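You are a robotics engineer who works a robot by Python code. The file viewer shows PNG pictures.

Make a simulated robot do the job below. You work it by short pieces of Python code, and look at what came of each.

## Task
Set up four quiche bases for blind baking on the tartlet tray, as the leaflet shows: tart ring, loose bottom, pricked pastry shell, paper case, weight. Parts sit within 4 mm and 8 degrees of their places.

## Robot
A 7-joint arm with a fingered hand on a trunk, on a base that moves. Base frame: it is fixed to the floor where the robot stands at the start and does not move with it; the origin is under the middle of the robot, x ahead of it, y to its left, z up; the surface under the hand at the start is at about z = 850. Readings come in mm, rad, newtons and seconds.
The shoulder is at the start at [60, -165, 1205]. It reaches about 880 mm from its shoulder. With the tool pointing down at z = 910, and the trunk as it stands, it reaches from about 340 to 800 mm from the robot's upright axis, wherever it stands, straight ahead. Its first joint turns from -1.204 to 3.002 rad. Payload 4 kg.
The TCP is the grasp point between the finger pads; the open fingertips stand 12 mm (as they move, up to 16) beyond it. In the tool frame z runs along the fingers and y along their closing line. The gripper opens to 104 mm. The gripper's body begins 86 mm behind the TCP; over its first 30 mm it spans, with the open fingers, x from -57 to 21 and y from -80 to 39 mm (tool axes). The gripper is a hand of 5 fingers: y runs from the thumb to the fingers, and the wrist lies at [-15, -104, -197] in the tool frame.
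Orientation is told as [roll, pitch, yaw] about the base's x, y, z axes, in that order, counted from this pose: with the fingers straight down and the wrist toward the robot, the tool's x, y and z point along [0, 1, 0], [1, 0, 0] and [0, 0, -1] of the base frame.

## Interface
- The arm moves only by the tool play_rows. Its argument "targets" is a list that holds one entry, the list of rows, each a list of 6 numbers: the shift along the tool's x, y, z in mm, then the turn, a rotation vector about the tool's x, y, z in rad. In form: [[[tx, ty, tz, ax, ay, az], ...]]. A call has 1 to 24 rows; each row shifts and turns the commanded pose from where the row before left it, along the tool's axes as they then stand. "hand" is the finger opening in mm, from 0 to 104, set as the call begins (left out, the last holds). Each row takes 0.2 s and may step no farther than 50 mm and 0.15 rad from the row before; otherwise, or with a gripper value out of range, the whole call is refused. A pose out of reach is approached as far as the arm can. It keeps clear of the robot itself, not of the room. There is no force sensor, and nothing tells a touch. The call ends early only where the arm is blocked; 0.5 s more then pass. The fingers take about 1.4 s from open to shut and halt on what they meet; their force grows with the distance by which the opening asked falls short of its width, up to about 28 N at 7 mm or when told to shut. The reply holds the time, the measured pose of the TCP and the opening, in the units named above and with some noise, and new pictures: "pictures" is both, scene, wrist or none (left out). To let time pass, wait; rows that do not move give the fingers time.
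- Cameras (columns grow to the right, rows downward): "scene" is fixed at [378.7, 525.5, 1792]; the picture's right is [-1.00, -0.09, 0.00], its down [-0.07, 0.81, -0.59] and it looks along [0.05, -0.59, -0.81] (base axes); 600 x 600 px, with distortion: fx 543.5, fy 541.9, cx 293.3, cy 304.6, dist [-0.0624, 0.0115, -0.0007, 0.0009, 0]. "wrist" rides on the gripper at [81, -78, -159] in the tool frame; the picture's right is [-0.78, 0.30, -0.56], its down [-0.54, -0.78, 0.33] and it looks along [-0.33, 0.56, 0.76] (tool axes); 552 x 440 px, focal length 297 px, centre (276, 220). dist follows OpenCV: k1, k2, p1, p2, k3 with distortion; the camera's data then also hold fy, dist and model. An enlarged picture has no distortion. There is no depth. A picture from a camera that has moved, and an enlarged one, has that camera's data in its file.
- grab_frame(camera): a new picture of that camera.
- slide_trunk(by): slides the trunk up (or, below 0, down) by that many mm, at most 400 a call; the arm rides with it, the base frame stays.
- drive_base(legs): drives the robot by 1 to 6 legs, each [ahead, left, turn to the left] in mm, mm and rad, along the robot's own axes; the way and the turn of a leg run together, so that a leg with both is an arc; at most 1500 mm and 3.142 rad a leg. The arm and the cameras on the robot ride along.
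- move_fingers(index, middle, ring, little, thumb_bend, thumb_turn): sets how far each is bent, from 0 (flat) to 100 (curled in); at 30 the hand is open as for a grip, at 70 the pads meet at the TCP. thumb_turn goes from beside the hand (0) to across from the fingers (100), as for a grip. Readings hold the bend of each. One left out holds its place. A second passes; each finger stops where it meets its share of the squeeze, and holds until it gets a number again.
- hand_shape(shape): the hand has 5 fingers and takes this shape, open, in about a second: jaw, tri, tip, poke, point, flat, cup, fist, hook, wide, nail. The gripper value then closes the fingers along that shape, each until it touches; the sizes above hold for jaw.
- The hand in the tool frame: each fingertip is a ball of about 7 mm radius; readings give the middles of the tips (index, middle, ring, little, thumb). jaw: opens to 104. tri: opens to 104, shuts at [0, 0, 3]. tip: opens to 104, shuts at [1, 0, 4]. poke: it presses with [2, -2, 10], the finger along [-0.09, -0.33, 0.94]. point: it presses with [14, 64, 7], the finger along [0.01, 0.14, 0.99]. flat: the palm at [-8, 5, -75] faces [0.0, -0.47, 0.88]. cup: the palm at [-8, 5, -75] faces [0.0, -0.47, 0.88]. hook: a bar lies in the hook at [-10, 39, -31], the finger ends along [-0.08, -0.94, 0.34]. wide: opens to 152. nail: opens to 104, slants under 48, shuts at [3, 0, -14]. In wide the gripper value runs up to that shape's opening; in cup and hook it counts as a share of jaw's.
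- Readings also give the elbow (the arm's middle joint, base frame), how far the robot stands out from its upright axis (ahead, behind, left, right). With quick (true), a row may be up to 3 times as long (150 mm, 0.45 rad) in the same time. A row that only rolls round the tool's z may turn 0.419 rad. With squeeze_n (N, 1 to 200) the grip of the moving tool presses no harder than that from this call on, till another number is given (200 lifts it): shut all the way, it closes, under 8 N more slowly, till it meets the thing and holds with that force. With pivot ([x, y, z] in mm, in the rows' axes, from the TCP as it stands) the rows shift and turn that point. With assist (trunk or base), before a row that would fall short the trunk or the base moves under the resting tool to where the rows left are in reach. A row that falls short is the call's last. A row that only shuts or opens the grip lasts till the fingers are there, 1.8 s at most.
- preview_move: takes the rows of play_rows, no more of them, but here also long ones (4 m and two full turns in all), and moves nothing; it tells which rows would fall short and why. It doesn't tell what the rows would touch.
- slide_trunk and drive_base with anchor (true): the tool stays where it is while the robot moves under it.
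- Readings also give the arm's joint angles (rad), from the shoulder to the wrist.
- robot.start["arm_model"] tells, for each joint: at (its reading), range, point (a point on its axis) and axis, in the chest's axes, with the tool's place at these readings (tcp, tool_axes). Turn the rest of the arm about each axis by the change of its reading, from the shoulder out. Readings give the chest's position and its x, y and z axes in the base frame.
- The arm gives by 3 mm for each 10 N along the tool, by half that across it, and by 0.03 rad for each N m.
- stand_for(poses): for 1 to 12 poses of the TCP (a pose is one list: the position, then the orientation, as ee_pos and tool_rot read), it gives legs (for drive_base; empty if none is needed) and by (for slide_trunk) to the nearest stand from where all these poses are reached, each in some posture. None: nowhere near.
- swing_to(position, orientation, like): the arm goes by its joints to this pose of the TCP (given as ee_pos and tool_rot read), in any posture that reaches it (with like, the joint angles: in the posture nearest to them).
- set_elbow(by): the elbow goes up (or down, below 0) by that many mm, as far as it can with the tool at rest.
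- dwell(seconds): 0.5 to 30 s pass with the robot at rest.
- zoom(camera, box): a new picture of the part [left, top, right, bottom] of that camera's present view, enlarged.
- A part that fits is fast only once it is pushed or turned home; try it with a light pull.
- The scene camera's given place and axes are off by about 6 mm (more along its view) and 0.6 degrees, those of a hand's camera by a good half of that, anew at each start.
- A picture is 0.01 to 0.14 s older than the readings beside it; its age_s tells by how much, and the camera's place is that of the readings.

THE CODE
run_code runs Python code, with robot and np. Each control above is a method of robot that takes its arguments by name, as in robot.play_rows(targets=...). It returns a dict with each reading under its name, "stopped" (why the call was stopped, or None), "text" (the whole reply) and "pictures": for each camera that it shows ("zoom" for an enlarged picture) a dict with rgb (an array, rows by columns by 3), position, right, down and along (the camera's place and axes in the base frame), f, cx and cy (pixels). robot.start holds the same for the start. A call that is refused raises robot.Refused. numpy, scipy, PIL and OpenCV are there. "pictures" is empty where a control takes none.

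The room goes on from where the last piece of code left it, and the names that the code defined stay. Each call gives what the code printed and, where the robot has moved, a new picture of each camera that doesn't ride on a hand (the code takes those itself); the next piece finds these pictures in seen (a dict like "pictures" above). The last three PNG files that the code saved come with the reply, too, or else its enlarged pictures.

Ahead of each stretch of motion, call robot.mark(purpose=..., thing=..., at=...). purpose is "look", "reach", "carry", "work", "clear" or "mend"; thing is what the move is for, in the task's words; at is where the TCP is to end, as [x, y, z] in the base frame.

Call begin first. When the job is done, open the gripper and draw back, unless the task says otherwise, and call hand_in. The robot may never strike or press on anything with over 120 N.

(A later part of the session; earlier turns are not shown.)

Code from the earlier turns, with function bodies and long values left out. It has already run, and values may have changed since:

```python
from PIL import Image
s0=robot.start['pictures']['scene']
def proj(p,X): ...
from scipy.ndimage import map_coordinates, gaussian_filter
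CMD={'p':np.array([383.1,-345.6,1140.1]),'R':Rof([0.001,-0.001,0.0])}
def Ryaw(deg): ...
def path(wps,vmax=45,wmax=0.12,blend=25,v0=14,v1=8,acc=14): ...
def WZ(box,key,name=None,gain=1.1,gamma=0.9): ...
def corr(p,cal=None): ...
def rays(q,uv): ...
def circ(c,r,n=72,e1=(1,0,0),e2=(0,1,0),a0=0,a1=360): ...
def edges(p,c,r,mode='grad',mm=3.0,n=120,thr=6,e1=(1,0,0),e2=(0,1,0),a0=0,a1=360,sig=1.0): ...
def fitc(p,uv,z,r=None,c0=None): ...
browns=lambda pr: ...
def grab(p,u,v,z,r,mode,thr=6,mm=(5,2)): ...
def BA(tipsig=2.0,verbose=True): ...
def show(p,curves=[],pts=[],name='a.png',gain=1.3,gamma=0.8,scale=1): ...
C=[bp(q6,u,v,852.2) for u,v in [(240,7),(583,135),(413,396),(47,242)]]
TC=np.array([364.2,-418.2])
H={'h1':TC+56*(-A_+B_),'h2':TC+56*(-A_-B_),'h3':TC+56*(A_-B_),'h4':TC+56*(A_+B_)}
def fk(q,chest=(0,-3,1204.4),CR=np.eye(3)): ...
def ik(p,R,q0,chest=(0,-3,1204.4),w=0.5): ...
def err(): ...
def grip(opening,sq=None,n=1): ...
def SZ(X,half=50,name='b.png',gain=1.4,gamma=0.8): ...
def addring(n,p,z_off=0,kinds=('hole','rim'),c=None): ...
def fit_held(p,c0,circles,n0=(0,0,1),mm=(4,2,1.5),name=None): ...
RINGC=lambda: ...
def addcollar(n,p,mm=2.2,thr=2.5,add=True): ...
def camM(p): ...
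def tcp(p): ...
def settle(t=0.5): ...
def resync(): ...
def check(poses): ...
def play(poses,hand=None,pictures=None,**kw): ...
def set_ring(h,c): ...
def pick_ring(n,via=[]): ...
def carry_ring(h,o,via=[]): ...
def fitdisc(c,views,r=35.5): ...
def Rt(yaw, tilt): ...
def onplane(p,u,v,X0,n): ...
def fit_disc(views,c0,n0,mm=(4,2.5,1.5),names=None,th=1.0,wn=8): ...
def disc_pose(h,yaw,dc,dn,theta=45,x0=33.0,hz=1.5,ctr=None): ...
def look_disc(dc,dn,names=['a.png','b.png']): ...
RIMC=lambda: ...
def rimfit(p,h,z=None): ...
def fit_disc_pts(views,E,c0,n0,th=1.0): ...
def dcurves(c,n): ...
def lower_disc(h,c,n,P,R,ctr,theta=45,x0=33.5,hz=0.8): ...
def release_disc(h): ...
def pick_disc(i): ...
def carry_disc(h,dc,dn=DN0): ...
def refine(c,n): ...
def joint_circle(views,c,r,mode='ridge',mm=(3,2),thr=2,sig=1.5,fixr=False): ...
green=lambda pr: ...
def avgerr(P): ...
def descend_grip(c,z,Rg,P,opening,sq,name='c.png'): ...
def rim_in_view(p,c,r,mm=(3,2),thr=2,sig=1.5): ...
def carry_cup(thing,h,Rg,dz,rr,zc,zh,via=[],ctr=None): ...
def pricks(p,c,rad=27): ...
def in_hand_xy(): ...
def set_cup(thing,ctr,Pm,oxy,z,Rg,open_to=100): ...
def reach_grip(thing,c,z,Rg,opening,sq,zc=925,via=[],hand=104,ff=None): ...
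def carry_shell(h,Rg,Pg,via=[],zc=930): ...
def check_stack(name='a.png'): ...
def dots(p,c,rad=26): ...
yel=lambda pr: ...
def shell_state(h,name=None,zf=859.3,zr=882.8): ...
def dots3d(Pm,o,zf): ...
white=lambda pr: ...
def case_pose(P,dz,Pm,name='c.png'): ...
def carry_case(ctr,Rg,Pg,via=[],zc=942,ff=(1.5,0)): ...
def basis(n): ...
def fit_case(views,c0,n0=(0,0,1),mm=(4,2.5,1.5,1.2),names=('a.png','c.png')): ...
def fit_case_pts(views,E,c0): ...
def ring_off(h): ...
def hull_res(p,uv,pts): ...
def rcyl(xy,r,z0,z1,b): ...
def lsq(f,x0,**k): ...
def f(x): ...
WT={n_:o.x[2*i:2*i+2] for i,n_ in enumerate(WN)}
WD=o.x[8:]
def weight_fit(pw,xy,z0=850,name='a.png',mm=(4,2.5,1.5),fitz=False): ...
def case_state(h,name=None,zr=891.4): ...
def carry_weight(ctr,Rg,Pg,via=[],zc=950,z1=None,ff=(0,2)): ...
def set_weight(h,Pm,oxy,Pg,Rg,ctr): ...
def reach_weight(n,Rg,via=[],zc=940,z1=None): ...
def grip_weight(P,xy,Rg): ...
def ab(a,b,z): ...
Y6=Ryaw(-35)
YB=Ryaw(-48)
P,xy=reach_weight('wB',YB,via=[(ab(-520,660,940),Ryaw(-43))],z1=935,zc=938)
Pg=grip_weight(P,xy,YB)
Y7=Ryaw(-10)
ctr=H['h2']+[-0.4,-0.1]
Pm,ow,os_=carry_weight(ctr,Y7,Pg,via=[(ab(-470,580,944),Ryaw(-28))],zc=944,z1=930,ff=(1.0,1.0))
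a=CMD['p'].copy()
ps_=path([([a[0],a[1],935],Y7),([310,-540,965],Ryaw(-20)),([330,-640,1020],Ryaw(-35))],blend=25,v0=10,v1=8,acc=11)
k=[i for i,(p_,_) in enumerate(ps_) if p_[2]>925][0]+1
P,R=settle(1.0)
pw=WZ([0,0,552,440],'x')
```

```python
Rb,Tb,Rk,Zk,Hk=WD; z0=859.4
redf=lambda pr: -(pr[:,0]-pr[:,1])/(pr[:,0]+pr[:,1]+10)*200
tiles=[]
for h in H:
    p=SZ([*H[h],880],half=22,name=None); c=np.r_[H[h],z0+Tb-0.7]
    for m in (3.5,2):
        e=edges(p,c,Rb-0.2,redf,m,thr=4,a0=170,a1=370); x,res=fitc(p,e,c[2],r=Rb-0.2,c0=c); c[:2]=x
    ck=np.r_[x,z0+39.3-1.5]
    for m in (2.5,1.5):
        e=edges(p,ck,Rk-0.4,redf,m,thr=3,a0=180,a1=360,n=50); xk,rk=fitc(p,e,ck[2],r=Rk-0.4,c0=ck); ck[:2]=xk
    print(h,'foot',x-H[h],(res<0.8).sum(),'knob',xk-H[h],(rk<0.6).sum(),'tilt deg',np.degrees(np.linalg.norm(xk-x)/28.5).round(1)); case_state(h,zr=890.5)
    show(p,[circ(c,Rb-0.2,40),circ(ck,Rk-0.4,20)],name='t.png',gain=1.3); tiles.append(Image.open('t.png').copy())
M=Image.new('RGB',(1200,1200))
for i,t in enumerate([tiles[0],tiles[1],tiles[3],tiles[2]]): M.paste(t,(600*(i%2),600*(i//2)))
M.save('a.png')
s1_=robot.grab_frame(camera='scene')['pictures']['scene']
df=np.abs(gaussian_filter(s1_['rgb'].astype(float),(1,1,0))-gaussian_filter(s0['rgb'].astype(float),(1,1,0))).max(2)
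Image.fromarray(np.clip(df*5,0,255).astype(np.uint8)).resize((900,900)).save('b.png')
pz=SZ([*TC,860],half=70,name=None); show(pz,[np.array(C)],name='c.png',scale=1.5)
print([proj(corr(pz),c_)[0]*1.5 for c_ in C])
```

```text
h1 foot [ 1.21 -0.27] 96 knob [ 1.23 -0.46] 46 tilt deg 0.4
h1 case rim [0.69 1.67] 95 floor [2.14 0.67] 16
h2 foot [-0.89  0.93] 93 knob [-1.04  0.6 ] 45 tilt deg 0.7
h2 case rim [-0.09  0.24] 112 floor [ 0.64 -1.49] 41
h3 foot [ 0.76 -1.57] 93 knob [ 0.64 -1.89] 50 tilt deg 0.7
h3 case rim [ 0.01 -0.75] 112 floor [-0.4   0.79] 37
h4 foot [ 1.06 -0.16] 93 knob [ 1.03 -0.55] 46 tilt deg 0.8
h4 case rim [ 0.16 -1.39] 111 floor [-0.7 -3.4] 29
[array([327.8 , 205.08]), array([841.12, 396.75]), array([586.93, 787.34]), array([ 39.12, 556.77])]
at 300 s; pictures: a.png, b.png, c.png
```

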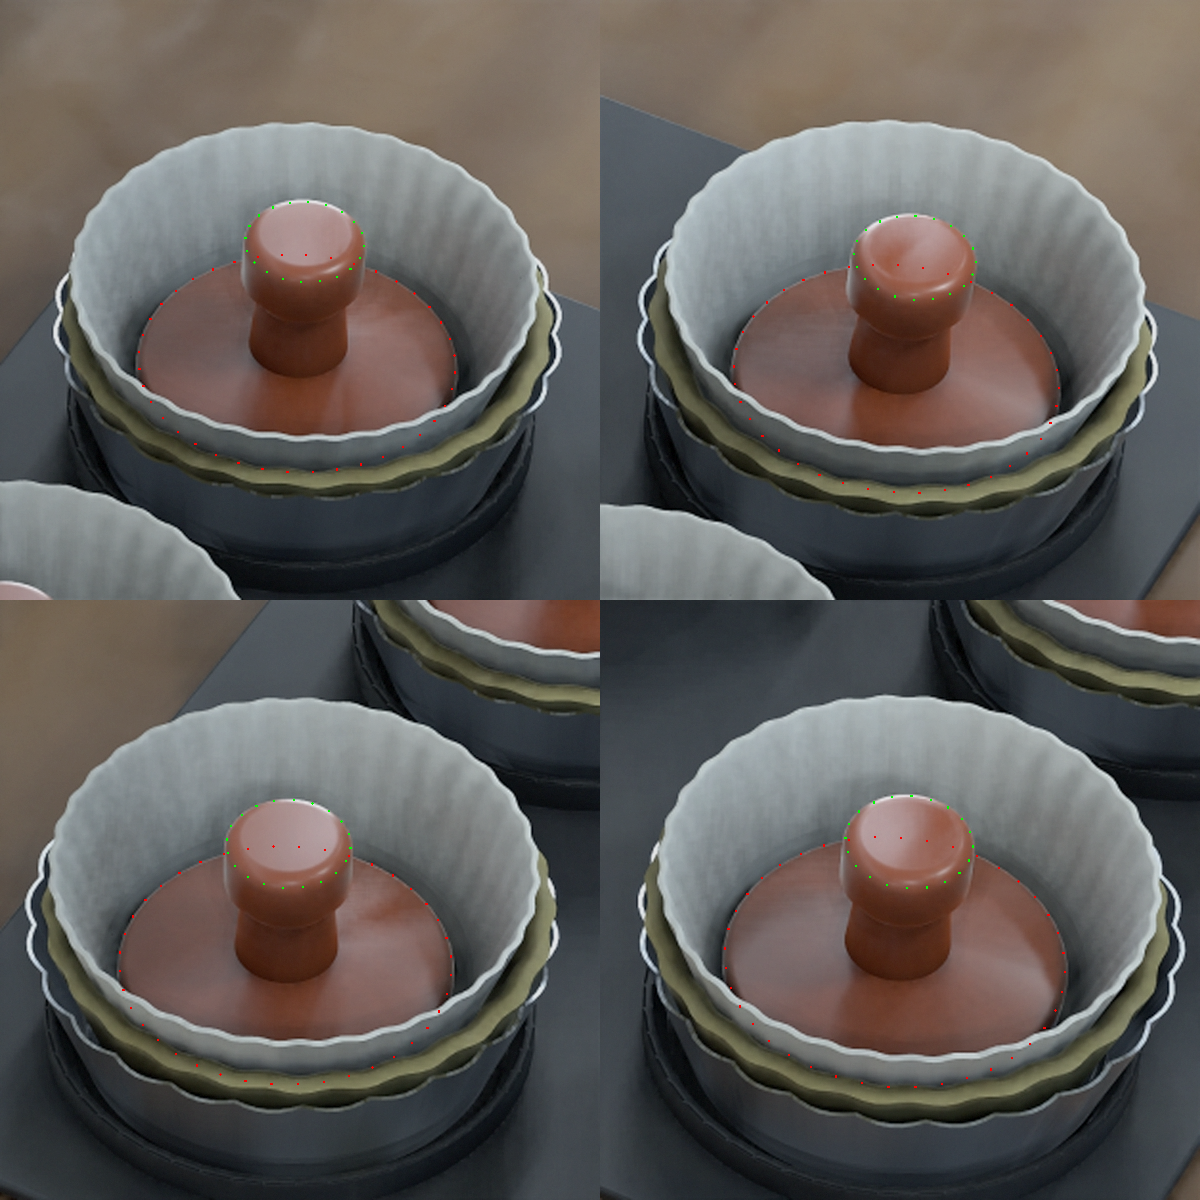

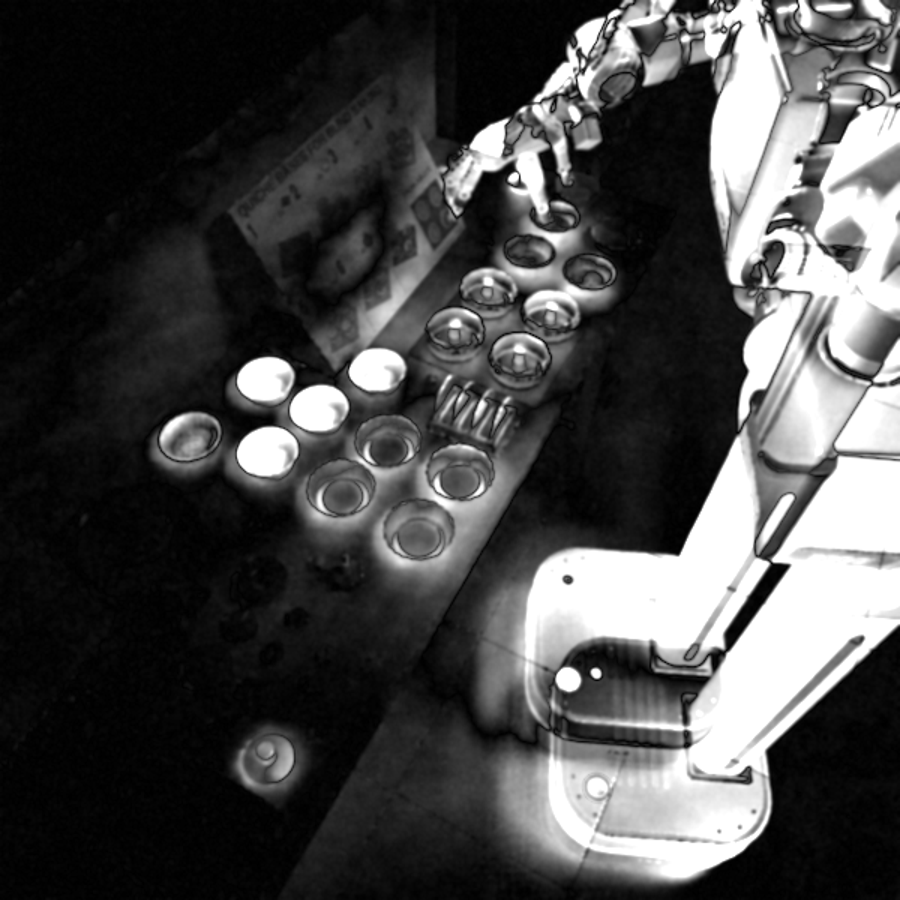

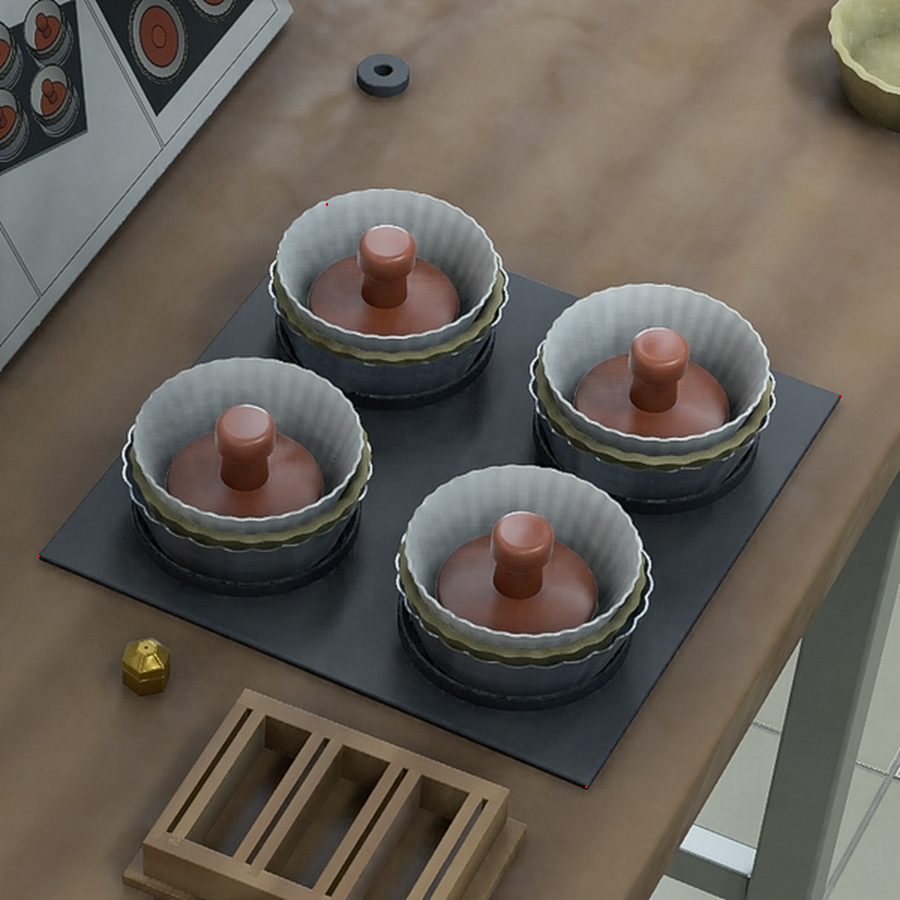

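Request:
hand_in()

```text
Handed in.
```

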